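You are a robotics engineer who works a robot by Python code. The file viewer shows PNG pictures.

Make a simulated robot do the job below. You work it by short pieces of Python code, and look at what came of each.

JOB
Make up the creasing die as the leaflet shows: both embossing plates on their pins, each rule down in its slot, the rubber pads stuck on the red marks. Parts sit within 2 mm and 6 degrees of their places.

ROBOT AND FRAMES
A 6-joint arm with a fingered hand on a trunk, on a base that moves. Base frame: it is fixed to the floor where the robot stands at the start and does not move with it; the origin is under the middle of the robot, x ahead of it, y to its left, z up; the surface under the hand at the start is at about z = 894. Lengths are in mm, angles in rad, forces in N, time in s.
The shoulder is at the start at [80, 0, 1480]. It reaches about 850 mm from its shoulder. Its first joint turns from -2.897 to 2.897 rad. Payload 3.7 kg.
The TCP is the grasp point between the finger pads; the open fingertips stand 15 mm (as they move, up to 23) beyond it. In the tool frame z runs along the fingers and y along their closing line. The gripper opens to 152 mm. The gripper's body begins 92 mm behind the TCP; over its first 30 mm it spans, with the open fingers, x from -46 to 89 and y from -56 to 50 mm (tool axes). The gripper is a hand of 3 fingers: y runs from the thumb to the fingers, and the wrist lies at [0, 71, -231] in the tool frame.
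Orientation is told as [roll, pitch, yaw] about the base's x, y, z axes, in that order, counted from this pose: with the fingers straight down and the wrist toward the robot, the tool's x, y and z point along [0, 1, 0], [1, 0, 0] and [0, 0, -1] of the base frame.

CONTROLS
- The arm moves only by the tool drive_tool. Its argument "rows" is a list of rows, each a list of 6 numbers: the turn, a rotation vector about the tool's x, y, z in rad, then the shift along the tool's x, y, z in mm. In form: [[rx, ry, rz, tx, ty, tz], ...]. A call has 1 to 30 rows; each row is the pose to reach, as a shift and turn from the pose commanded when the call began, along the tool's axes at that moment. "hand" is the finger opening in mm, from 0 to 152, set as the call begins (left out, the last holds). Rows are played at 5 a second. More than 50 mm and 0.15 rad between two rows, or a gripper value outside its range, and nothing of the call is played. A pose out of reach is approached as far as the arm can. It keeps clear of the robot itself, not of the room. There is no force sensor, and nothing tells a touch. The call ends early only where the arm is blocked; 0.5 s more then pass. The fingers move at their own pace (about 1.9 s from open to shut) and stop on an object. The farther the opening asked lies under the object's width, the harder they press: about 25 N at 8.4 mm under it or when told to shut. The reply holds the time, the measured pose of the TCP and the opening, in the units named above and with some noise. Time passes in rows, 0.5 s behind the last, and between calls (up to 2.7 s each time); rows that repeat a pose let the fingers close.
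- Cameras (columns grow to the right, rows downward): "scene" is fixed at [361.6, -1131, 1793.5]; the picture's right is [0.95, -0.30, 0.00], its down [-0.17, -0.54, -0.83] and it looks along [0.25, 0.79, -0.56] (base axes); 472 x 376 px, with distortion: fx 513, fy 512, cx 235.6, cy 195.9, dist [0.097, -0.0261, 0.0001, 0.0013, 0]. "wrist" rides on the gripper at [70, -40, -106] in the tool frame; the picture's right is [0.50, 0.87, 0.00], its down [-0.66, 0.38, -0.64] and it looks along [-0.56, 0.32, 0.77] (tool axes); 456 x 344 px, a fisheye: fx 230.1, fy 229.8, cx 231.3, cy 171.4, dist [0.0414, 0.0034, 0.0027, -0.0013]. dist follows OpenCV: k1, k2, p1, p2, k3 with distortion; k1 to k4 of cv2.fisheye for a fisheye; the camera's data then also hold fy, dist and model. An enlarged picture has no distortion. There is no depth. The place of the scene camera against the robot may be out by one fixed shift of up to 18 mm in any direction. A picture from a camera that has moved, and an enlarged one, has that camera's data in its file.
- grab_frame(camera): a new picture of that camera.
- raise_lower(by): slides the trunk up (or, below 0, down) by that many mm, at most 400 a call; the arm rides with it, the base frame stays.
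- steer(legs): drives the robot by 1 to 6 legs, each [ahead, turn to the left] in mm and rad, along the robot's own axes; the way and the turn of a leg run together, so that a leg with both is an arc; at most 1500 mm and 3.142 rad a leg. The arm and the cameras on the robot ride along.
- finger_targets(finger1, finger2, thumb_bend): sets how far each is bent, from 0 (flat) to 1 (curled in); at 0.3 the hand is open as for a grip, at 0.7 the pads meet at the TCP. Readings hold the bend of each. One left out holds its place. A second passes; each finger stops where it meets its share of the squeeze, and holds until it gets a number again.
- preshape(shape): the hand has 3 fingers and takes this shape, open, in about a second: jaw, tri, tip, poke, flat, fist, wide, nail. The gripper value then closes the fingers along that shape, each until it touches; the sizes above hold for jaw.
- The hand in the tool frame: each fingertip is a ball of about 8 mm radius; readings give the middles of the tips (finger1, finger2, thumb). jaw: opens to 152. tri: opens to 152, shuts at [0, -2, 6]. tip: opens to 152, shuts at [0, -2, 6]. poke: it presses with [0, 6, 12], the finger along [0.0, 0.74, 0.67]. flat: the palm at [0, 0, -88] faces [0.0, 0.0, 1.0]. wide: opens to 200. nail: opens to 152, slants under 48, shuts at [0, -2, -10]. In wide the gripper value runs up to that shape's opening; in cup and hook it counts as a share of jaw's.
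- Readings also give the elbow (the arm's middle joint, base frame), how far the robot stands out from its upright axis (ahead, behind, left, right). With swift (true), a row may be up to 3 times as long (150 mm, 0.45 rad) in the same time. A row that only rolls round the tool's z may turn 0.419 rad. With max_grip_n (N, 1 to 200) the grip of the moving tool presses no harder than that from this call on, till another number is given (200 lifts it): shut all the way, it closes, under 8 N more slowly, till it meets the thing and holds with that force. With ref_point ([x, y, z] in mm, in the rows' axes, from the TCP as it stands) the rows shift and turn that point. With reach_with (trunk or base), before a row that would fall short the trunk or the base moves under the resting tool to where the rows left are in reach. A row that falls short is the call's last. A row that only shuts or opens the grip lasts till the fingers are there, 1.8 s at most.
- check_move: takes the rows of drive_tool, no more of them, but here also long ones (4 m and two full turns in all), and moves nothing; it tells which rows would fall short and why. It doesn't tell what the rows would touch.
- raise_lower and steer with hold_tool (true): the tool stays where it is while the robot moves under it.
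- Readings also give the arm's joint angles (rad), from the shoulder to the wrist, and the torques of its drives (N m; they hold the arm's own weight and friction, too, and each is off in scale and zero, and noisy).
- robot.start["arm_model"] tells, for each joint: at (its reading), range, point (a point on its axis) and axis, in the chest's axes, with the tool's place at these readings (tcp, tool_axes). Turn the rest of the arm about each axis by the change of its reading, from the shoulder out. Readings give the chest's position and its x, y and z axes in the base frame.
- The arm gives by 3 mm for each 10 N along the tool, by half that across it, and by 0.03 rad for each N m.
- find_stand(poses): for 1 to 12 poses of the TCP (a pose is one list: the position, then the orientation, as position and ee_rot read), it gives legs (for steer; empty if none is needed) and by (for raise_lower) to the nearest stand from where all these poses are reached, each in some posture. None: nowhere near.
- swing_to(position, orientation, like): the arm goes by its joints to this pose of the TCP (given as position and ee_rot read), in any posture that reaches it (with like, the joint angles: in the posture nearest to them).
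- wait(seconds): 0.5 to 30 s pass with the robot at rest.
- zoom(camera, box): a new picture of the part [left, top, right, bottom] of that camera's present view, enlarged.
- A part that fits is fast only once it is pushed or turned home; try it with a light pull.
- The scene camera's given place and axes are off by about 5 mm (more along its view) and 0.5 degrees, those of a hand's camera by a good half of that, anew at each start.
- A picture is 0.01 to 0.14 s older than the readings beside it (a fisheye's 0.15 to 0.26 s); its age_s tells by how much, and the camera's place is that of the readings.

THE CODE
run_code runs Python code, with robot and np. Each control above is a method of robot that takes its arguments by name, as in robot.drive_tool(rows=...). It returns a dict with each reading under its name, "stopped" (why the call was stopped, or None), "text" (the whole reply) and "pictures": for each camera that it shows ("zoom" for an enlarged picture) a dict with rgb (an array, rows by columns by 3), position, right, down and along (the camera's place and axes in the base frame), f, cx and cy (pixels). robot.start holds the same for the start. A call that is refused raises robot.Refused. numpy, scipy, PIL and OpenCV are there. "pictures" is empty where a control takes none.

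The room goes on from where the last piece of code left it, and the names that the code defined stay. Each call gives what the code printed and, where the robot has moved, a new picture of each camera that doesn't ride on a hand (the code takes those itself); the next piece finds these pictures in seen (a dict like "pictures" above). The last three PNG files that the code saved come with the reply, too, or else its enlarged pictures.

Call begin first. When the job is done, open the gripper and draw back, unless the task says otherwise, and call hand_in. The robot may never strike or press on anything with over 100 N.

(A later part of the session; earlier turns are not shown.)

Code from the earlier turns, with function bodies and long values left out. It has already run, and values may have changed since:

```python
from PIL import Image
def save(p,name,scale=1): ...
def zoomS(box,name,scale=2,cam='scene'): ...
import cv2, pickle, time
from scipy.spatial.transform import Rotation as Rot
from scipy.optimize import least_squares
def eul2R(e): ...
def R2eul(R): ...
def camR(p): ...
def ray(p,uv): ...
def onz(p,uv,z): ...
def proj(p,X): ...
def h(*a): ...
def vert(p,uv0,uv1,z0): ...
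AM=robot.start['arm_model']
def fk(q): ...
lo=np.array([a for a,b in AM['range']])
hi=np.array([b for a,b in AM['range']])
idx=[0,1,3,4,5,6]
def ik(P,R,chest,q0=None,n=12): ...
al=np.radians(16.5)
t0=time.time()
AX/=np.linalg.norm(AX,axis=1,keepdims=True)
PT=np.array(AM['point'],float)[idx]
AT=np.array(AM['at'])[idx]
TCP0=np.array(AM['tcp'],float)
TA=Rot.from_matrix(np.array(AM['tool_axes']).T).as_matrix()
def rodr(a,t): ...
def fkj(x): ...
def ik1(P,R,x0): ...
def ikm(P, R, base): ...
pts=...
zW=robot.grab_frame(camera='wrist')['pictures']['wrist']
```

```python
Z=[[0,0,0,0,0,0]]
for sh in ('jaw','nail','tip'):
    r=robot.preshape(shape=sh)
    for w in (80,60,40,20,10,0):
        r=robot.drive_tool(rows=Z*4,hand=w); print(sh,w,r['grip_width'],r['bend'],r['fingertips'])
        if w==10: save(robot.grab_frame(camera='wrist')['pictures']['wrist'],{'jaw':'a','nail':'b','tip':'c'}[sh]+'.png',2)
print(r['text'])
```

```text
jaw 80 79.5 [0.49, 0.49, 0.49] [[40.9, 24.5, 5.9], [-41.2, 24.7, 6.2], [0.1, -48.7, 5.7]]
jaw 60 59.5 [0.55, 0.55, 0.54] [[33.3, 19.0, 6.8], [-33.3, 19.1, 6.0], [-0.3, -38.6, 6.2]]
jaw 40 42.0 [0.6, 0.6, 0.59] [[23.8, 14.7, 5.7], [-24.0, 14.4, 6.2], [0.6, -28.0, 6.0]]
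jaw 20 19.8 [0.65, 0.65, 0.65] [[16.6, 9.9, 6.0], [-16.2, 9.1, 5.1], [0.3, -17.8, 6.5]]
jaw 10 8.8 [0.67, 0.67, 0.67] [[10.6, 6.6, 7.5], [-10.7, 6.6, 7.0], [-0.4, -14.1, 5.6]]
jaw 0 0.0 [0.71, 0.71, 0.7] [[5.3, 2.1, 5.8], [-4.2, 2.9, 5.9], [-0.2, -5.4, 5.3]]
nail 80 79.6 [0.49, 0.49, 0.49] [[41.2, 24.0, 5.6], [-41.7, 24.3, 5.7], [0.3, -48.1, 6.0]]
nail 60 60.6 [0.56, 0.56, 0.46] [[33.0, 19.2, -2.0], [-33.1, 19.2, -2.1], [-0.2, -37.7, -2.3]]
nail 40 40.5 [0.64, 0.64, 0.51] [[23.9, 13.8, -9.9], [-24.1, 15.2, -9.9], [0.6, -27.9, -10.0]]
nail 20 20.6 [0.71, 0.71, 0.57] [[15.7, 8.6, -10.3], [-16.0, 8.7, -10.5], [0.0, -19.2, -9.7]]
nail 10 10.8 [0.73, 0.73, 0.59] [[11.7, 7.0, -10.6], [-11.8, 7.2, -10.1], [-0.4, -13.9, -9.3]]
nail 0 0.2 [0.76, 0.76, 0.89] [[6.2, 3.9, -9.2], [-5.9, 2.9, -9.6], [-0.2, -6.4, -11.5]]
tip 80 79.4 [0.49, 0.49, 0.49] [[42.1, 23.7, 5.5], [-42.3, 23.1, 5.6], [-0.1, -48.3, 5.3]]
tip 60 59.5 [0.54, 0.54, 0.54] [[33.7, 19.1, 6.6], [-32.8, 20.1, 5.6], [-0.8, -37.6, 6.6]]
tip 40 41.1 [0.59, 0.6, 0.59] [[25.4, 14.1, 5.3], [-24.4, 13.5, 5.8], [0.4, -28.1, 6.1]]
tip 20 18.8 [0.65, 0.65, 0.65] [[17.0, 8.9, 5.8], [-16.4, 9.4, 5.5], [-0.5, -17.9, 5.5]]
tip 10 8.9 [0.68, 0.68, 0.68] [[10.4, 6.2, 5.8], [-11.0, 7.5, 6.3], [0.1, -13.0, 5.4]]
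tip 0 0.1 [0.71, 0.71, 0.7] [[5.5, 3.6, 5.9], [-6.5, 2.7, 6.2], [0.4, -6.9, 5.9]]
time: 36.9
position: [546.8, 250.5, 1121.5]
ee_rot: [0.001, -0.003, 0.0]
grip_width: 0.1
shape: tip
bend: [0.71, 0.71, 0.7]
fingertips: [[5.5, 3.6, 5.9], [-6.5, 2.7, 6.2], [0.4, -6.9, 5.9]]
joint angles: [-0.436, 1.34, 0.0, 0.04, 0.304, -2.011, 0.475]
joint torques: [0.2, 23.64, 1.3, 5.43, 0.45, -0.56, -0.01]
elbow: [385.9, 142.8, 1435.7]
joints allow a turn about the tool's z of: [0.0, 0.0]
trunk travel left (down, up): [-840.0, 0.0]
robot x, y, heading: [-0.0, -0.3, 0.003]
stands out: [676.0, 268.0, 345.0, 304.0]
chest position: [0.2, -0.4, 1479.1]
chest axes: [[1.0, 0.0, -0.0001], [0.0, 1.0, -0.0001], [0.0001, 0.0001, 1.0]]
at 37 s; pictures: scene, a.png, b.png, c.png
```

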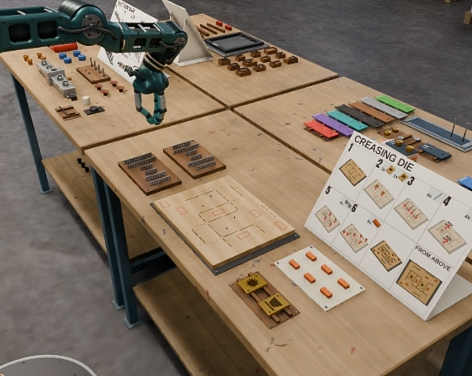

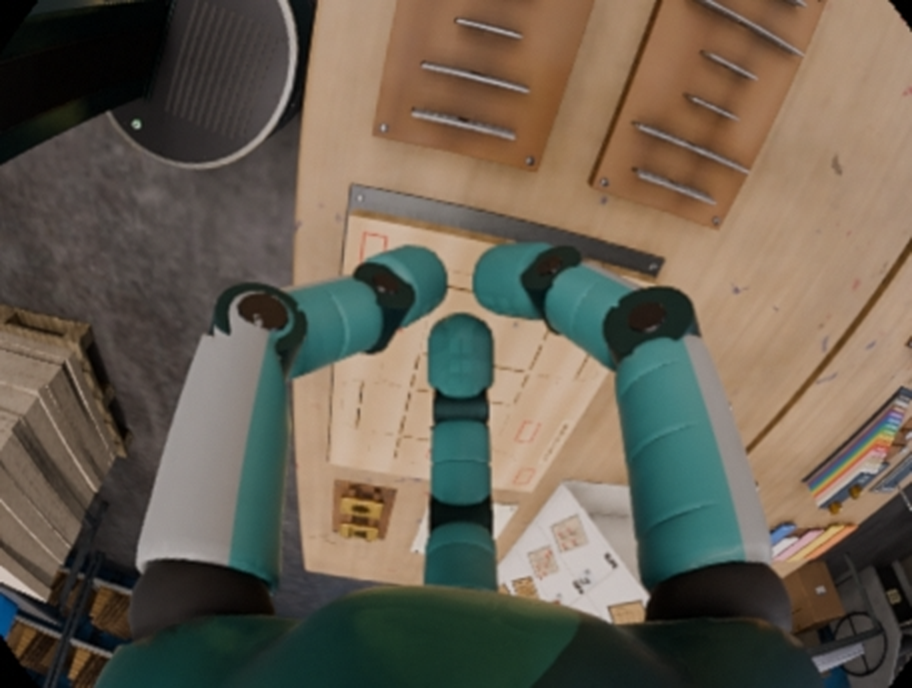

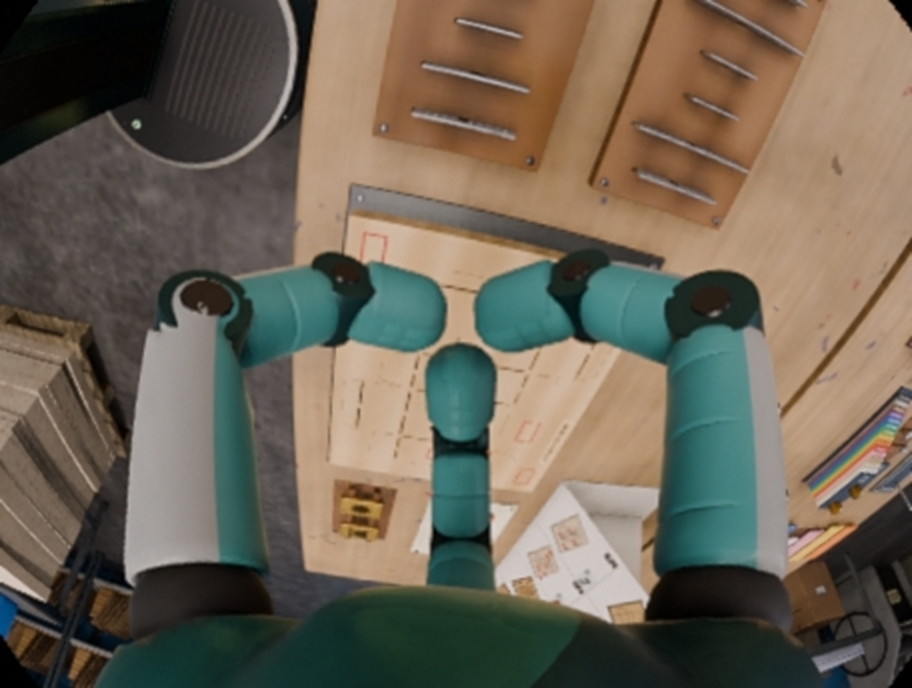

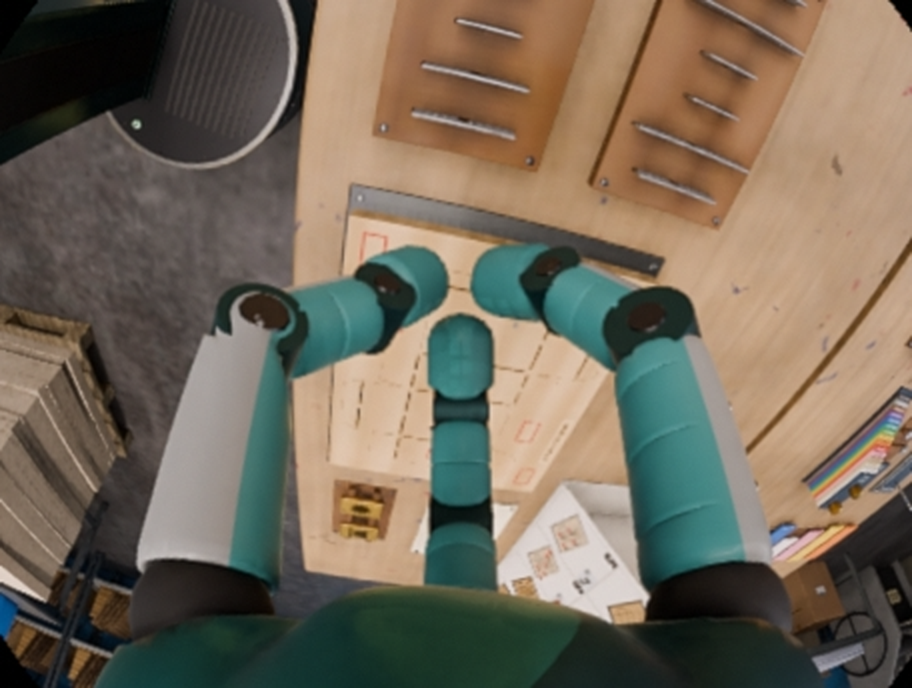

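```python
r=robot.preshape(shape='jaw')
for b in [(0.5,0.5,0.5),(0.59,0.59,0.49),(0.6,0.6,0.52),(0.66,0.66,0.66)]:
    r=robot.finger_targets(finger1=b[0],finger2=b[1],thumb_bend=b[2]); r=robot.wait(seconds=1); print(b,r['bend'],r['grip_width'],r['fingertips'])
zoomS([193,105,269,162],'a.png',cam='wrist')
zoomS([120,80,199,143],'b.png')
Rt=Rot.from_euler('z',al).as_matrix()
def T2B(p): return Rt@np.array(p,float)
def B2T(p): return np.array(p,float)@Rt
def best(P,yaw,ub,vb,zs=(0,45),czs=(1200,1260,1320,1380,1430,1479)):
    out=(-9,None)
    for cz in czs:
        m=9
        for z in zs:
            x,mm=ikm(np.array(P)+[0,0,z],eul2R([0,0,np.radians(yaw)]),(ub,vb,0,cz))
            if x is not None: mm=min(mm,(x[2]-0.3))
            m=min(m,mm)
            if m<out[0]: break
        if m>out[0]: out=(m,cz)
    return out
for ub in (140,180):
  for vb in (-60,-20,20,60,100):
    print(ub,vb,'plates',['%.2f/%s'%best(P,90,ub,vb) for P in ([575,-440,915],[575,-525,915],[665,-83,920],[665,-214,920])])
    print('     pick270',['%.2f/%s'%best(P,270,ub,vb) for P in ([595,97,925],[595,165,925],[595,270,925],[769,97,925],[769,270,925])])
    print('     put180',['%.2f/%s'%best(P,180,ub,vb) for P in ([770,-83,925],[717,-83,925],[560,-214,925],[717,-280,925])],'put90',['%.2f/%s'%best(P,90,ub,vb) for P in ([665,-43,925],[665,-255,925])],'put270',['%.2f/%s'%best(P,270,ub,vb) for P in ([665,-43,925],[665,-255,925])])
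```

```text
(0.5, 0.5, 0.5) [0.5, 0.5, 0.5] 65.3 [[40.4, 22.8, 6.2], [-40.0, 22.8, 7.7], [-0.3, -45.8, 6.5]]
(0.59, 0.59, 0.49) [0.59, 0.59, 0.49] 52.8 [[25.4, 14.4, 6.2], [-26.0, 14.6, 6.5], [-0.5, -48.2, 6.4]]
(0.6, 0.6, 0.52) [0.6, 0.6, 0.52] 46.1 [[24.2, 14.0, 5.6], [-23.9, 14.2, 6.8], [0.2, -41.7, 5.8]]
(0.66, 0.66, 0.66) [0.66, 0.66, 0.66] 12.5 [[13.5, 7.9, 6.3], [-14.2, 7.6, 5.7], [0.2, -16.2, 4.9]]
140 -60 plates ['0.65/1430', '0.54/1380', '0.25/1479', '0.44/1479']
     pick270 ['0.36/1479', '0.48/1479', '0.68/1479', '0.28/1320', '-9.00/None']
     put180 ['-0.08/1479', '-0.08/1479', '0.36/1479', '0.42/1479'] put90 ['0.19/1479', '0.50/1479'] put270 ['0.23/1479', '-0.01/1430']
140 -20 plates ['0.61/1430', '0.48/1260', '0.30/1479', '0.51/1479']
     pick270 ['0.28/1479', '0.41/1479', '0.60/1479', '0.34/1380', '0.36/1200']
     put180 ['0.02/1479', '0.02/1479', '0.46/1479', '0.44/1430'] put90 ['0.23/1479', '0.58/1479'] put270 ['0.18/1479', '0.04/1430']
140 20 plates ['0.58/1380', '0.34/1200', '0.36/1479', '0.58/1479']
     pick270 ['0.22/1479', '0.33/1479', '0.52/1479', '0.31/1380', '0.35/1260']
     put180 ['0.12/1479', '0.12/1479', '0.55/1479', '0.47/1380'] put90 ['0.29/1479', '0.52/1430'] put270 ['0.15/1479', '-0.04/1380']
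140 60 plates ['0.50/1320', '-9.00/None', '0.42/1479', '0.53/1430']
     pick270 ['0.15/1479', '0.26/1479', '0.45/1479', '0.27/1380', '0.38/1320']
     put180 ['0.23/1479', '0.22/1479', '0.63/1479', '0.49/1320'] put90 ['0.35/1479', '0.57/1430'] put270 ['0.13/1479', '-0.23/1260']
140 100 plates ['0.41/1200', '-9.00/None', '0.49/1479', '0.55/1430']
     pick270 ['0.09/1479', '0.20/1479', '0.38/1479', '0.24/1380', '0.30/1320']
     put180 ['0.27/1430', '0.32/1479', '0.66/1479', '0.52/1260'] put90 ['0.41/1479', '0.56/1380'] put270 ['0.12/1479', '-9.00/None']
180 -60 plates ['0.70/1479', '0.55/1430', '0.18/1479', '0.39/1479']
     pick270 ['0.33/1479', '0.46/1479', '0.65/1479', '0.43/1430', '0.40/1260']
     put180 ['-0.08/1479', '-0.08/1479', '0.42/1479', '0.42/1479'] put90 ['0.11/1479', '0.45/1479'] put270 ['0.16/1479', '0.02/1479']
180 -20 plates ['0.60/1430', '0.48/1380', '0.24/1479', '0.46/1479']
     pick270 ['0.26/1479', '0.39/1479', '0.57/1479', '0.37/1430', '0.42/1320']
     put180 ['0.02/1479', '0.03/1479', '0.52/1479', '0.52/1479'] put90 ['0.17/1479', '0.52/1479'] put270 ['0.11/1479', '0.05/1479']
180 20 plates ['0.59/1430', '0.41/1260', '0.30/1479', '0.53/1479']
     pick270 ['0.19/1479', '0.31/1479', '0.50/1479', '0.31/1430', '0.48/1380']
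     put180 ['0.12/1479', '0.13/1479', '0.60/1479', '0.54/1430'] put90 ['0.23/1479', '0.60/1479'] put270 ['0.06/1479', '-0.05/1430']
180 60 plates ['0.52/1380', '0.10/1200', '0.37/1479', '0.61/1479']
     pick270 ['0.11/1479', '0.24/1479', '0.43/1479', '0.27/1430', '0.39/1380']
     put180 ['0.22/1479', '0.24/1479', '0.58/1479', '0.56/1380'] put90 ['0.29/1479', '0.62/1479'] put270 ['0.03/1479', '-0.12/1380']
180 100 plates ['0.40/1260', '-9.00/None', '0.44/1479', '0.59/1479']
     pick270 ['0.04/1479', '0.16/1479', '0.36/1479', '0.23/1430', '0.46/1430']
     put180 ['0.32/1479', '0.33/1479', '0.59/1479', '0.56/1320'] put90 ['0.36/1479', '0.63/1430'] put270 ['0.01/1479', '-0.30/1260']
at 46 s; pictures: scene, a.png, b.png
```

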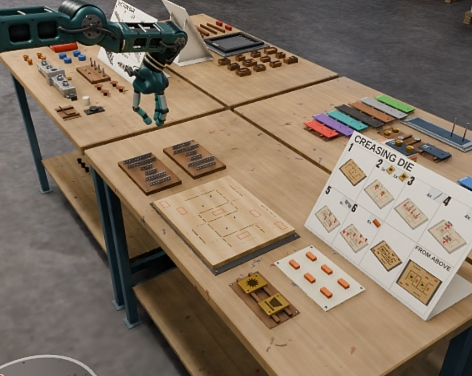

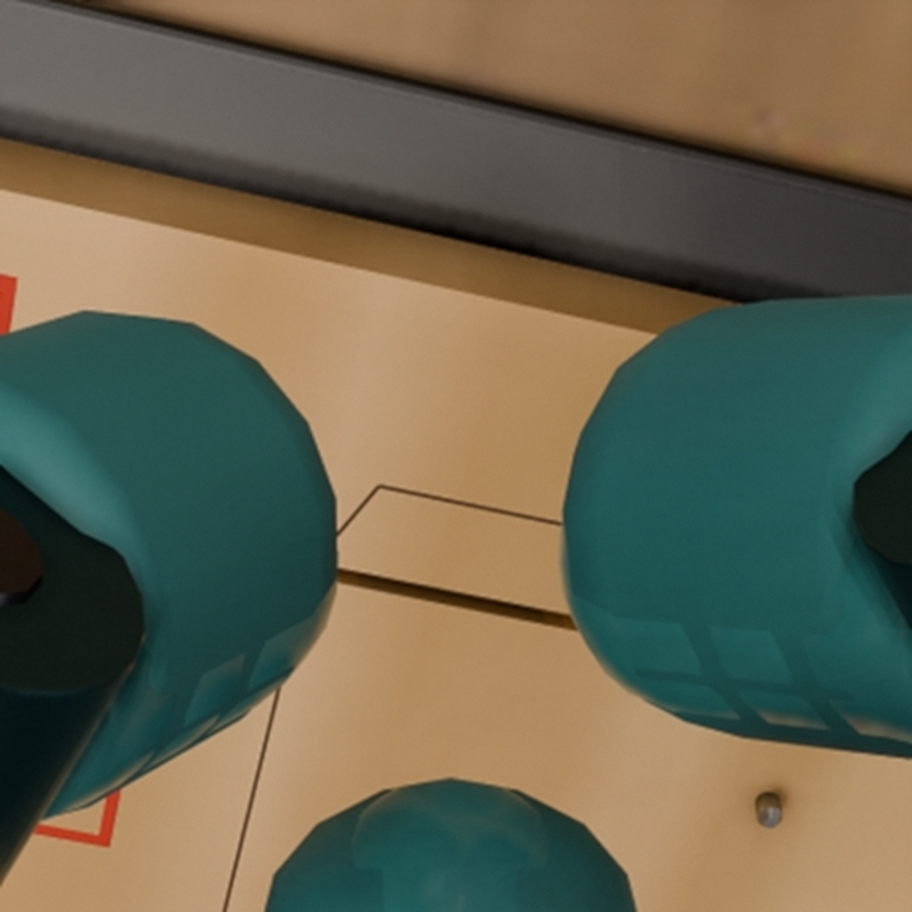

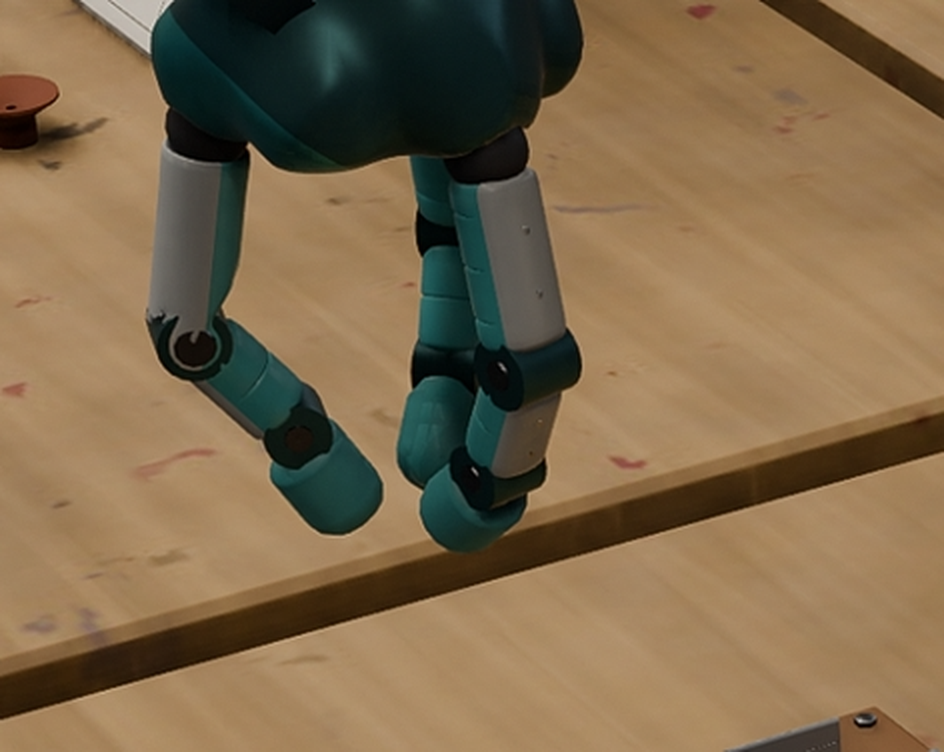

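```python
S={}
def upd(r):
    S['r']=r; S['P']=np.array(r['position'],float); S['R']=eul2R(r['ee_rot'])
    if r.get('stopped'): print('STOPPED:',r['stopped'])
    return r
def st():
    r=S['r']; e=np.array(r['ee_rot']); 
    print('T',B2T(S['P']),'rp',np.round(e[:2],4).tolist(),'yawT %.2f'%((np.degrees(e[2]-al))%360),'q',np.array(r['joint angles'])[idx],'cz',r['chest position'][2],'w',r['grip_width'],'t',r['time'])
def Ryaw(y): return eul2R([0,0,al+np.radians(y)])
def wait(t=0.5): return upd(robot.wait(seconds=t))
robot.drive_tool(rows=Z*3,hand=100)
r=upd(robot.steer(legs=[[0,0.10],[163,0],[0,al-0.103]])); print(r['text'])
print(B2T([*r['robot x, y, heading'][:2],0]))
```

```text
time: 51.2
position: [615.0, 408.7, 1121.0]
ee_rot: [0.0, 0.0, 0.285]
grip_width: 100.3
shape: jaw
bend: [0.44, 0.44, 0.44]
fingertips: [[50.3, 29.0, 6.7], [-50.2, 29.5, 5.4], [-0.5, -58.6, 5.4]]
joint angles: [-0.436, 1.337, 0.0, 0.047, 0.305, -2.014, 0.476]
joint torques: [1.01, 23.01, 0.91, 5.96, 0.46, -0.53, -0.15]
elbow: [494.7, 262.2, 1434.8]
trunk travel left (down, up): [-840.0, 0.0]
robot x, y, heading: [162.2, 12.2, 0.284]
stands out: [675.0, 268.0, 345.0, 304.0]
chest position: [160.3, 16.3, 1480.5]
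chest axes: [[0.9599, 0.2804, 0.0003], [-0.2804, 0.9599, -0.0002], [-0.0003, 0.0001, 1.0]]
[158.99 -34.37   0.  ]
at 51 s; pictures: scene
```

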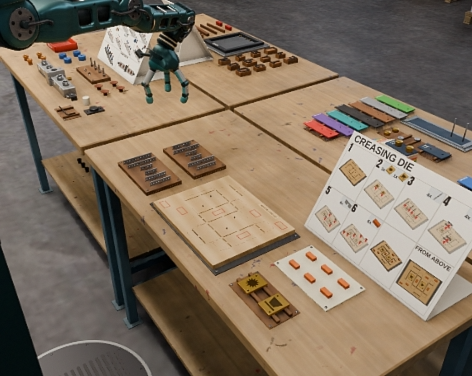

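```python
def curbase():
    r=S['r']; c=r['chest position']; a=r['chest axes'][0]
    return (c[0],c[1],np.arctan2(a[1],a[0]),c[2])
def ikT(P,yaw,cz=None):
    b=list(curbase()); 
    if cz: b[3]=cz
    return ikm(T2B(P),Ryaw(yaw),b)
def swing(P,yaw):
    x,m=ikT(P,yaw); print('ik',x,m); assert m>0
    q=np.zeros(7); q[idx]=x; y=(al+np.radians(yaw)+np.pi)%(2*np.pi)-np.pi
    return upd(robot.swing_to(position=T2B(P).tolist(),orientation=[0,0,float(y)],like=q.tolist()))
def grab():
    r=robot.grab_frame(camera='wrist'); return r['pictures']['wrist'],r
r=swing([650,-200,1060],110); wait(); st()
p,r=grab(); save(p,'a.png',2); print(r['text'])
```

```text
ik [ 0.26  0.39  1.75 -0.56 -1.68 -2.38] 0.33029086409327446
T [ 650.55 -199.06 1060.2 ] rp [-0.001, -0.003] yawT 110.07 q [ 0.26  0.39  1.76 -0.56 -1.68 -2.38] cz 1480.0 w 100.3 t 55.5
taken
at 56 s; pictures: scene, a.png
```

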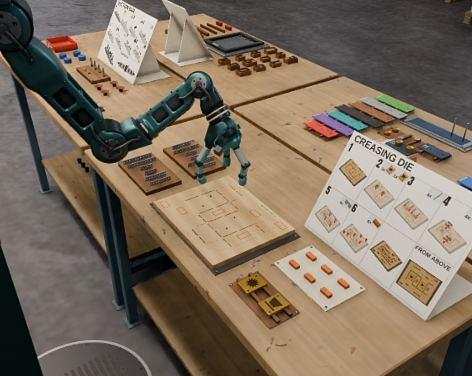

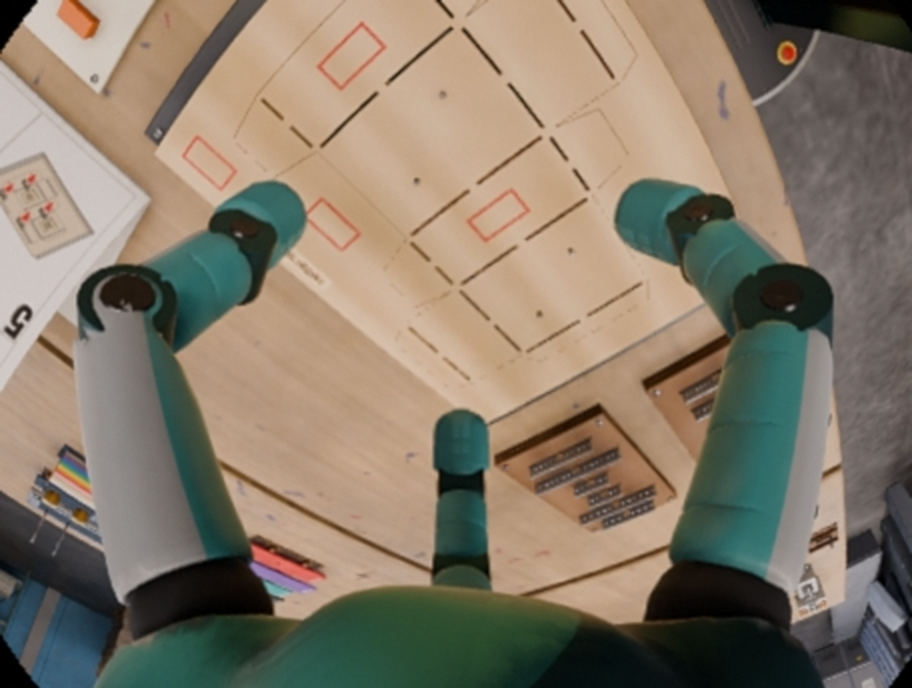

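```python
def rows_for(dr,dt,step=25,astep=0.08,hold=1):
    n=int(max(1,np.ceil(np.linalg.norm(dt)/step),np.ceil(np.linalg.norm(dr)/astep)))
    assert n+hold<=30,(n,dr,dt)
    return [np.r_[dr*k/n,dt*k/n].tolist() for k in range(1,n+1)]+[np.r_[dr,dt].tolist()]*hold
def rel(dB,dRb=None,step=25,hold=1,astep=0.08,**kw):
    # shift (table axes) and turn (rotvec, table axes) of the commanded pose
    dt=S['R'].T@T2B(dB); dr=np.zeros(3) if dRb is None else S['R'].T@T2B(dRb)
    return upd(robot.drive_tool(rows=rows_for(dr,dt,step,astep,hold),**kw))
def goto(P,yaw=None,R=None,step=25,it=2,tol=0.25,chk=True,**kw):
    if R is None: R=S['R'] if yaw is None else Ryaw(yaw)
    for k in range(it):
        dt=S['R'].T@(T2B(P)-S['P']); dr=Rot.from_matrix(S['R'].T@R).as_rotvec()
        if k>0 and np.linalg.norm(dt)<tol and np.linalg.norm(dr)<0.0025: break
        rows=rows_for(dr,dt,step)
        if chk and k==0:
            for rw in rows[::2]+rows[-1:]:
                x,m=ikm(S['P']+S['R']@np.array(rw[3:]),S['R']@Rot.from_rotvec(rw[:3]).as_matrix(),curbase())
                assert m>0.0,('ik',rw,x,m)
        r=upd(robot.drive_tool(rows=rows,**kw))
        if r.get('stopped'): break
    return S['r']
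def wz(box):
    r=robot.zoom(camera='wrist',box=[int(round(b)) for b in box]); z=r['pictures']['zoom']; z['P']=S['P'].copy(); z['R']=S['R'].copy(); return z
goto([660,-150,1010],90,hand=152); st(); wait(); st()
p,r=grab(); save(p,'a.png',2); print({k:v for k,v in p.items() if k!='rgb'})
z=wz([150,20,300,170]); print(z['rgb'].shape,{k:v for k,v in z.items() if k!='rgb'}); save(z,'b.png',2)
z=wz([100,20,200,70]); print(z['rgb'].shape,{k:v for k,v in z.items() if k!='rgb'}); save(z,'c.png',2)
```

```text
T [ 661.64 -150.72 1010.  ] rp [0.0, 0.003] yawT 89.96 q [ 0.11  0.41  1.53 -0.71 -1.78 -1.89] cz 1478.6 w 151.6 t 57.5
T [ 661.39 -150.86 1010.  ] rp [0.0, 0.003] yawT 89.96 q [ 0.11  0.41  1.53 -0.71 -1.78 -1.89] cz 1478.6 w 151.6 t 58.0
{'position': array([ 619.8,  -15.9, 1116.4]), 'right': array([-0.72,  0.69, -0.  ]), 'down': array([0.53, 0.56, 0.64]), 'along': array([ 0.44,  0.46, -0.77]), 'f': 230.1, 'cx': 231.3, 'cy': 171.4, 'fy': 229.8, 'dist': array([ 0.04,  0.  ,  0.  , -0.  ]), 'model': 'fisheye', 'age_s': 0.217}
(456, 456, 3) {'position': array([ 619.8,  -15.9, 1116.4]), 'right': array([-0.72,  0.69, -0.  ]), 'down': array([0.53, 0.56, 0.64]), 'along': array([ 0.44,  0.46, -0.77]), 'f': 581.9, 'cx': 248.3, 'cy': 459.2, 'age_s': 0.217, 'P': array([ 677. ,   43.2, 1010. ]), 'R': array([[-0.96, -0.28,  0.  ],
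       [-0.28,  0.96, -0.  ],
       [ 0.  , -0.  , -1.  ]])}
(456, 456, 3) {'position': array([ 619.8,  -15.9, 1116.4]), 'right': array([-0.72,  0.69, -0.  ]), 'down': array([0.53, 0.56, 0.64]), 'along': array([ 0.44,  0.46, -0.77]), 'f': 769.7, 'cx': 567.5, 'cy': 736.5, 'age_s': 0.217, 'P': array([ 677. ,   43.2, 1010. ]), 'R': array([[-0.96, -0.28,  0.  ],
       [-0.28,  0.96, -0.  ],
       [ 0.  , -0.  , -1.  ]])}
at 58 s; pictures: scene, a.png, b.png, c.png
```

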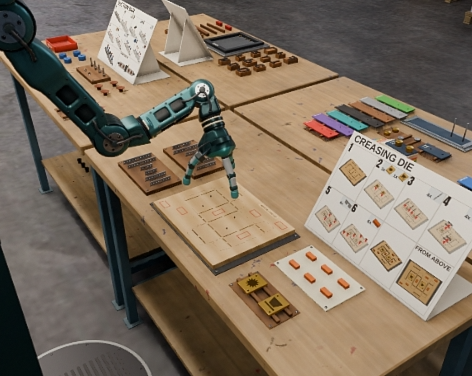

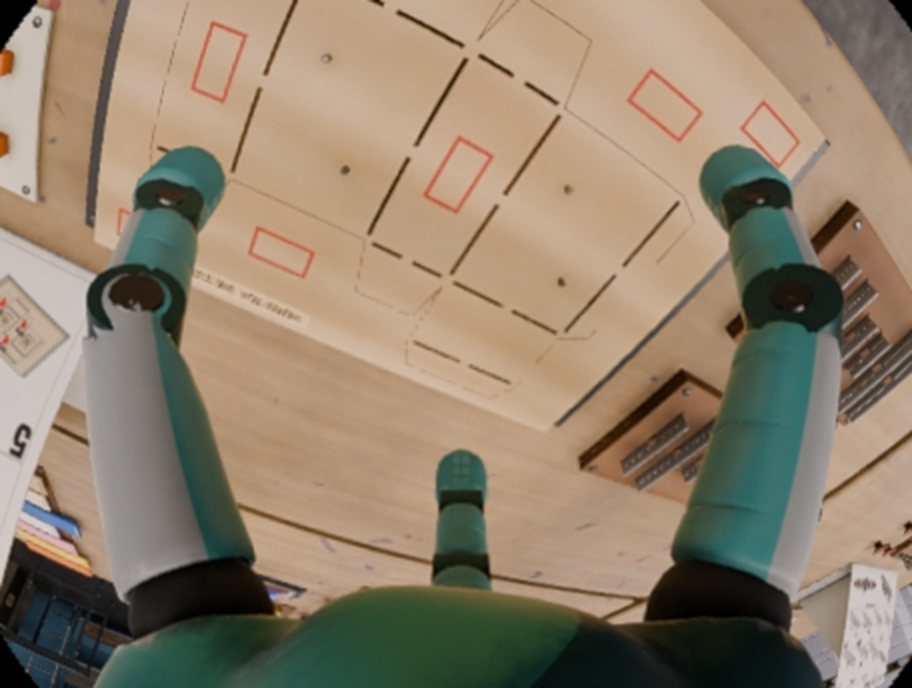

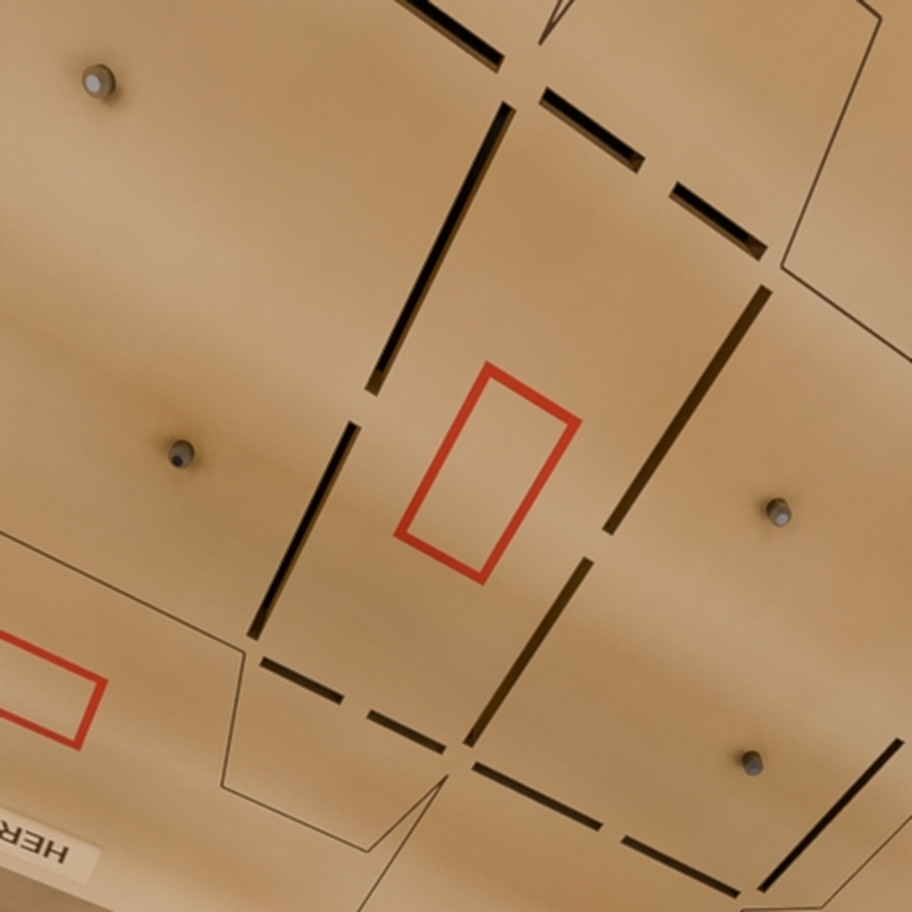

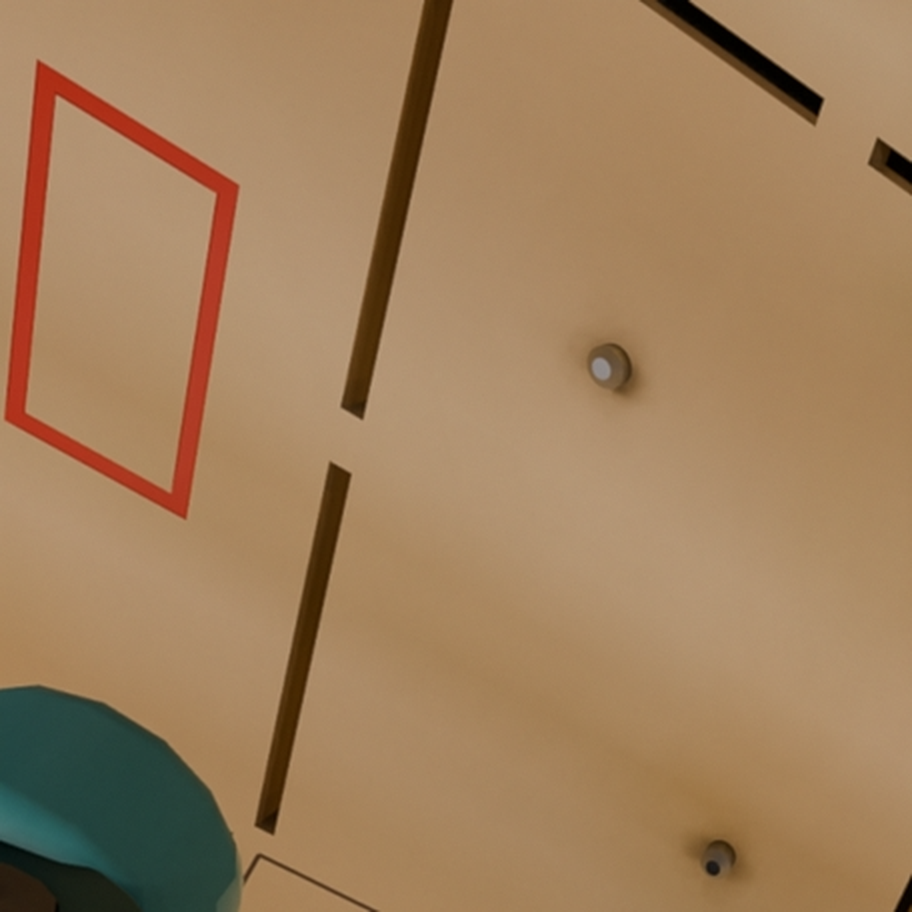

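```python
def tiles(boxes=None):
    if boxes is None: boxes=[[x,y,x+110,y+110] for y in (0,100) for x in (76,176,276)]
    return [wz(b) for b in boxes]
def ortho(zs,z,box,res=0.25,cam=None):
    u=np.arange(box[0],box[1],res); v=np.arange(box[2],box[3],res)
    V,U=np.meshgrid(v[::-1],u[::-1]); X=np.c_[U.ravel(),V.ravel(),np.full(U.size,z)]@Rt.T
    out=np.zeros((*U.shape,3),np.uint8)
    for p in zs:
        q=cam(p) if cam else p
        uv=proj(q,X).astype(np.float32); H,W=p['rgb'].shape[:2]
        ok=((uv[:,0]>0)&(uv[:,0]<W-1)&(uv[:,1]>0)&(uv[:,1]<H-1)&((X-q['position'])@q['along']>0)).reshape(U.shape)
        im=cv2.remap(np.asarray(p['rgb'],np.uint8),uv[:,0].reshape(U.shape),uv[:,1].reshape(U.shape),cv2.INTER_LINEAR)
        out[ok]=im[ok]
    return out
def grid(im,box,res,stp=20):
    im=im.copy()
    for u in np.arange(np.ceil(box[0]/stp)*stp,box[1],stp):
        y=int(round((box[1]-res-u)/res)); cv2.line(im,(0,y),(12,y),(0,0,255),1); cv2.putText(im,'%d'%u,(14,y+4),0,0.4,(0,0,255),1)
    for v in np.arange(np.ceil(box[2]/stp)*stp,box[3],stp):
        x=int(round((box[3]-res-v)/res)); cv2.line(im,(x,0),(x,12),(0,0,255),1); cv2.putText(im,'%d'%v,(x-14,24),0,0.4,(0,0,255),1)
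    return im
views=[]
t0=time.time()
for P,yaw in [([660,-150,1010],90),([690,-160,1060],100),([680,-90,1000],120),([630,-220,990],80),([720,-230,1000],130),([620,-120,980],150),([730,-90,975],100),([640,-250,1020],140)]:
    goto(P,yaw,it=1); st(); wait(1.5); st(); views.append(tiles())
print(time.time()-t0)
bx=[520,810,-330,30]
Image.fromarray(grid(ortho(views[1],912,bx,1/3),bx,1/3)).save('a.png')
Image.fromarray(grid(ortho(views[0],912,bx,1/3)//2+ortho(views[4],912,bx,1/3)//2,bx,1/3)).save('b.png')
```

```text
T [ 658.3  -149.32 1009.4 ] rp [0.002, 0.003] yawT 89.96 q [ 0.11  0.4   1.54 -0.72 -1.78 -1.9 ] cz 1478.6 w 151.6 t 58.7
T [ 658.49 -149.37 1009.5 ] rp [0.0, 0.003] yawT 89.96 q [ 0.11  0.4   1.54 -0.72 -1.78 -1.9 ] cz 1478.6 w 151.6 t 60.2
T [ 690.8  -160.72 1059.9 ] rp [-0.001, -0.006] yawT 100.15 q [ 0.13  0.51  1.56 -0.67 -1.76 -2.12] cz 1478.6 w 151.6 t 61.2
T [ 690.38 -160.38 1059.6 ] rp [-0.003, -0.004] yawT 100.04 q [ 0.13  0.51  1.56 -0.67 -1.76 -2.12] cz 1478.6 w 151.6 t 62.7
T [ 681.24  -89.47 1002.1 ] rp [0.006, 0.0] yawT 120.38 q [-0.01  0.35  1.58 -0.59 -1.55 -2.2 ] cz 1478.6 w 151.6 t 64.1
T [ 681.27  -89.37 1001.6 ] rp [0.003, -0.001] yawT 120.15 q [-0.01  0.35  1.59 -0.59 -1.55 -2.2 ] cz 1478.6 w 151.6 t 65.6
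T [ 629.38 -219.49  988.6 ] rp [-0.001, 0.001] yawT 79.93 q [ 0.29  0.38  1.49 -0.7  -1.73 -1.85] cz 1478.6 w 151.6 t 68.1
T [ 629.32 -219.68  988.6 ] rp [-0.001, -0.001] yawT 79.93 q [ 0.29  0.38  1.49 -0.7  -1.73 -1.85] cz 1478.6 w 151.6 t 69.6
T [ 719.87 -232.63 1001.4 ] rp [0.002, 0.0] yawT 130.06 q [ 0.32  0.51  1.32 -0.36 -1.23 -2.58] cz 1478.6 w 151.6 t 72.2
T [ 719.71 -232.48 1001.5 ] rp [0.0, 0.0] yawT 129.95 q [ 0.32  0.51  1.32 -0.36 -1.23 -2.58] cz 1478.6 w 151.6 t 73.7
T [ 620.26 -117.19  979.5 ] rp [-0.001, -0.002] yawT 150.00 q [ 0.16  0.1   1.86 -0.24 -1.3  -2.8 ] cz 1478.6 w 151.6 t 75.6
T [ 620.56 -117.59  979.4 ] rp [-0.002, -0.004] yawT 150.00 q [ 0.16  0.1   1.86 -0.24 -1.31 -2.8 ] cz 1478.6 w 151.6 t 77.1
T [729.24 -92.21 974.9 ] rp [-0.005, 0.002] yawT 100.15 q [-0.02  0.57  1.11 -0.69 -1.55 -1.76] cz 1478.6 w 151.6 t 80.0
T [729.68 -92.13 974.8 ] rp [-0.005, 0.002] yawT 100.15 q [-0.02  0.57  1.11 -0.69 -1.55 -1.76] cz 1478.6 w 151.6 t 81.5
T [ 639.52 -248.99 1021.1 ] rp [0.001, 0.004] yawT 139.97 q [ 0.46  0.31  1.73 -0.15 -1.36 -2.93] cz 1478.6 w 151.6 t 83.8
T [ 639.52 -248.99 1021.1 ] rp [-0.001, 0.004] yawT 139.86 q [ 0.46  0.31  1.73 -0.16 -1.36 -2.92] cz 1478.6 w 151.6 t 85.3
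61.27296566963196
at 85 s; pictures: scene, a.png, b.png
```

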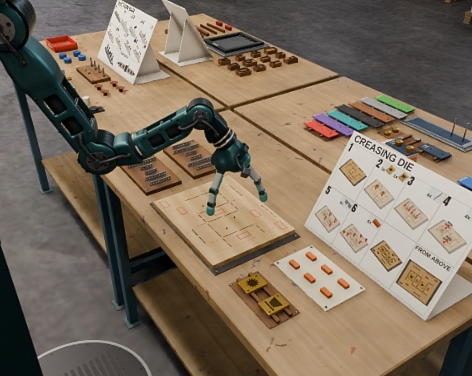

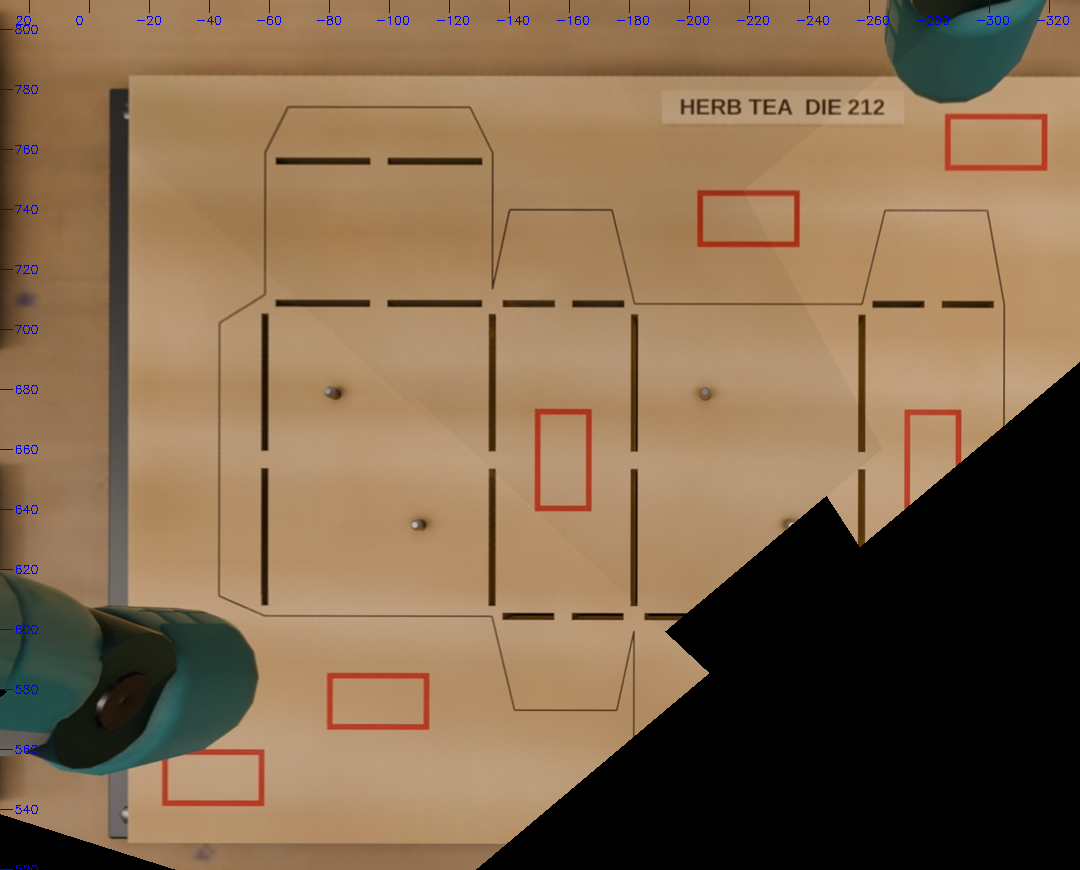

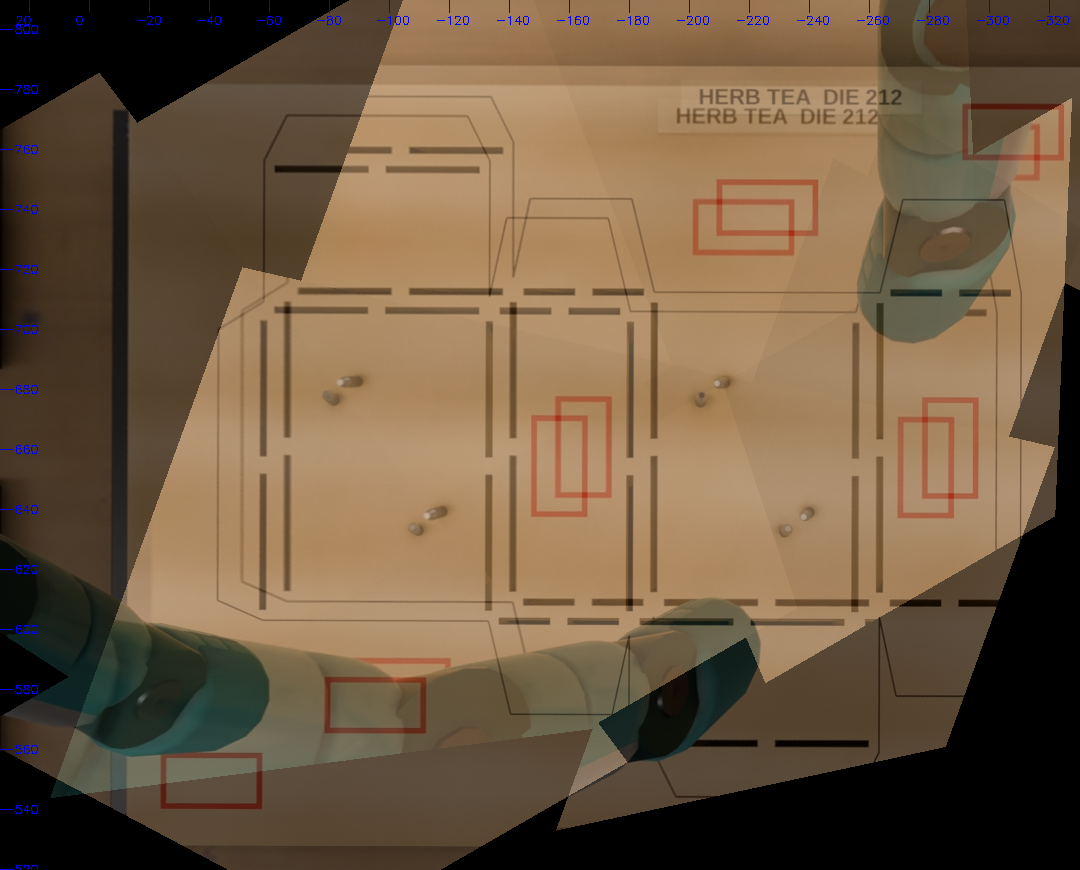

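```python
from scipy.ndimage import map_coordinates, gaussian_filter1d
# nominal camera in tool frame, from data
def cam_in_tool(p): return p['R'].T@(np.array(p['position'])-p['P']), p['R'].T@camR(p)
cs=[cam_in_tool(v[0]) for v in views]
for c in cs[:4]: print(c[0],np.round(Rot.from_matrix(c[1]).as_rotvec(),4).tolist())
CT0=np.mean([c[0] for c in cs],0); CR0=Rot.from_matrix([c[1] for c in cs]).mean().as_matrix()
# board model: slots (cu,cv,dir,class), dir 0: along u
a1,a2,b1,b2=23.65,99.4,52.15,99.5
SL={'L1':(0,a2,0,'L'),'L2':(0,a1,0,'L'),'L3':(0,-a1,0,'L'),'L4':(0,-a2,0,'L'),
 'M1':(b2,61.5,1,'M'),'M2':(b1,61.5,1,'M'),'M3':(-b1,-61.5,1,'M'),'M4':(-b2,-61.5,1,'M'),
 'S1':(b1,0,1,'S'),'S2':(-b1,0,1,'S'),'S3':(b1,-123.2,1,'S'),'S4':(-b1,-123.2,1,'S')}
RD={'R1':(0,0,0),'R2':(0,-123.2,0),'R3':(80.4,-61.8,1),'R4':(106,-144.3,1),'R5':(-80.5,61.7,1),'R6':(-106,116.6,1)}
G={'L':96.9,'M':68.5,'S':40.5,'gap':6.0,'w':2.4,'rl':34.0,'rw':18.7,'rt':1.8}
for k,v in {**SL,**RD}.items(): G[k+'u']=float(v[0]); G[k+'v']=float(v[1])
def board_samples(G,skip=()):
    # points on edges, with normal from dark to light
    Pn=[];kind=[]
    def add(c,d,a,b,na,nb,k):
        Pn.append([c[0]+a,c[1]+b,na,nb] if d==0 else [c[0]+b,c[1]+a,nb,na]); kind.append(k)
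    for k,(_,_,d,cl) in SL.items():
        if k in skip: continue
        c=(G[k+'u'],G[k+'v']); L=G[cl]/2; g=G['gap']/2; w=G['w']/2
        n={'L':7,'M':5,'S':3}[cl]
        for s in (-1,1):
            for t in np.linspace(g+2,L-2,n):
                for e in (-1,1): add(c,d,s*t,e*w,0,e,0)
            for e in (-0.3,0.3):
                add(c,d,s*L,e,s,0,0); add(c,d,s*g,e,-s,0,0)
    for k,(_,_,d) in RD.items():
        if k in skip: continue
        c=(G[k+'u'],G[k+'v']); L=G['rl']/2; w=G['rw']/2; t_=G['rt']
        for e in (-1,1):
            for t in np.linspace(-1,1,5)*(L-4): add(c,d,t,e*w,0,e,1); add(c,d,t,e*(w-t_),0,-e,1)
            for t in np.linspace(-1,1,3)*(w-4): add(c,d,e*L,t,e,0,1); add(c,d,e*(L-t_),t,-e,0,1)
    Pn=np.array(Pn); z=np.zeros((len(Pn),1))
    return np.c_[Pn[:,:2],z],np.c_[Pn[:,2:],z],np.array(kind)
def model_img(G,bx,res):
    H=int(round((bx[1]-bx[0])/res)); W=int(round((bx[3]-bx[2])/res)); im=np.zeros((H,W),np.float32)
    def rect(c,d,a0,a1,b0,b1,val):
        u0,u1,v0,v1=(c[0]+a0,c[0]+a1,c[1]+b0,c[1]+b1) if d==0 else (c[0]+b0,c[0]+b1,c[1]+a0,c[1]+a1)
        cv2.rectangle(im,(int(round((bx[3]-v1)/res)),int(round((bx[1]-u1)/res))),(int(round((bx[3]-v0)/res))-1,int(round((bx[1]-u0)/res))-1),val,-1)
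    for k,(_,_,d,cl) in SL.items():
        c=(G[k+'u'],G[k+'v']); rect(c,d,G['gap']/2,G[cl]/2,-G['w']/2,G['w']/2,1); rect(c,d,-G[cl]/2,-G['gap']/2,-G['w']/2,G['w']/2,1)
    for k,(_,_,d) in RD.items():
        c=(G[k+'u'],G[k+'v']); L=G['rl']/2; w=G['rw']/2; t=G['rt']; rect(c,d,-L,L,-w,w,1); rect(c,d,-L+t,L-t,-w+t,w-t,0)
    return im
def darkmap(o,res):
    g=o[...,1].astype(np.float32); k=int(5/res)|1
    bh=cv2.morphologyEx(g,cv2.MORPH_BLACKHAT,np.ones((k,k),np.uint8)); return np.clip(bh/60,0,1)
res=0.5; bx=[500,840,-370,50]
for z in (912,906,902,898):
  sc=(1165.6-z)/(1165.6-912); Gs={k:v*sc for k,v in G.items()}; tm=cv2.GaussianBlur(model_img(Gs,[-130,130,-175,150],res),(0,0),1.5)
  out=[]
  for v in views:
    d=darkmap(ortho(v,z,bx,res),res); m=cv2.matchTemplate(d,tm,cv2.TM_CCORR); _,mx,_,l=cv2.minMaxLoc(m)
    out.append([bx[1]-l[1]*res-130,bx[3]-l[0]*res-150,mx/100])
  print(z,np.array(out).T)
```

```text
[  68.16  -40.46 -106.78] [-0.6335, -0.3639, 1.0031]
[  69.39  -40.66 -105.37] [-0.6328, -0.3651, 1.002]
[  70.63  -41.37 -105.73] [-0.6323, -0.3659, 1.0023]
[  69.59  -41.45 -106.01] [-0.6315, -0.3654, 1.004]
912 [[ 654.5   656.5   657.    650.5   661.    657.    658.    657.5 ]
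 [-156.5  -157.5  -155.   -160.5  -164.   -158.   -155.5  -164.5 ]
 [  67.13   73.51   41.87   48.06   69.55   44.06   29.39   73.53]]
906 [[ 656.5   657.5   658.    653.5   660.    658.    658.5   658.  ]
 [-155.5  -156.5  -155.   -158.   -160.   -156.   -155.5  -160.  ]
 [  77.39   77.51   49.     67.91   80.53   56.37   34.8    81.88]]
902 [[ 658.    658.    658.5   656.    659.5   659.    658.5   658.5 ]
 [-155.   -155.5  -154.5  -156.   -157.   -155.   -155.5  -157.  ]
 [  78.39   78.74   50.48   75.1    79.52   57.67   34.92   83.2 ]]
898 [[ 659.    658.    659.    658.    659.    659.5   659.    659.5 ]
 [-154.   -154.5  -154.5  -154.5  -154.5  -154.   -155.   -154.  ]
 [  79.45   80.64   51.73   80.85   77.3    55.48   34.13   86.6 ]]
at 85 s; pictures: none, as the robot has not moved
```

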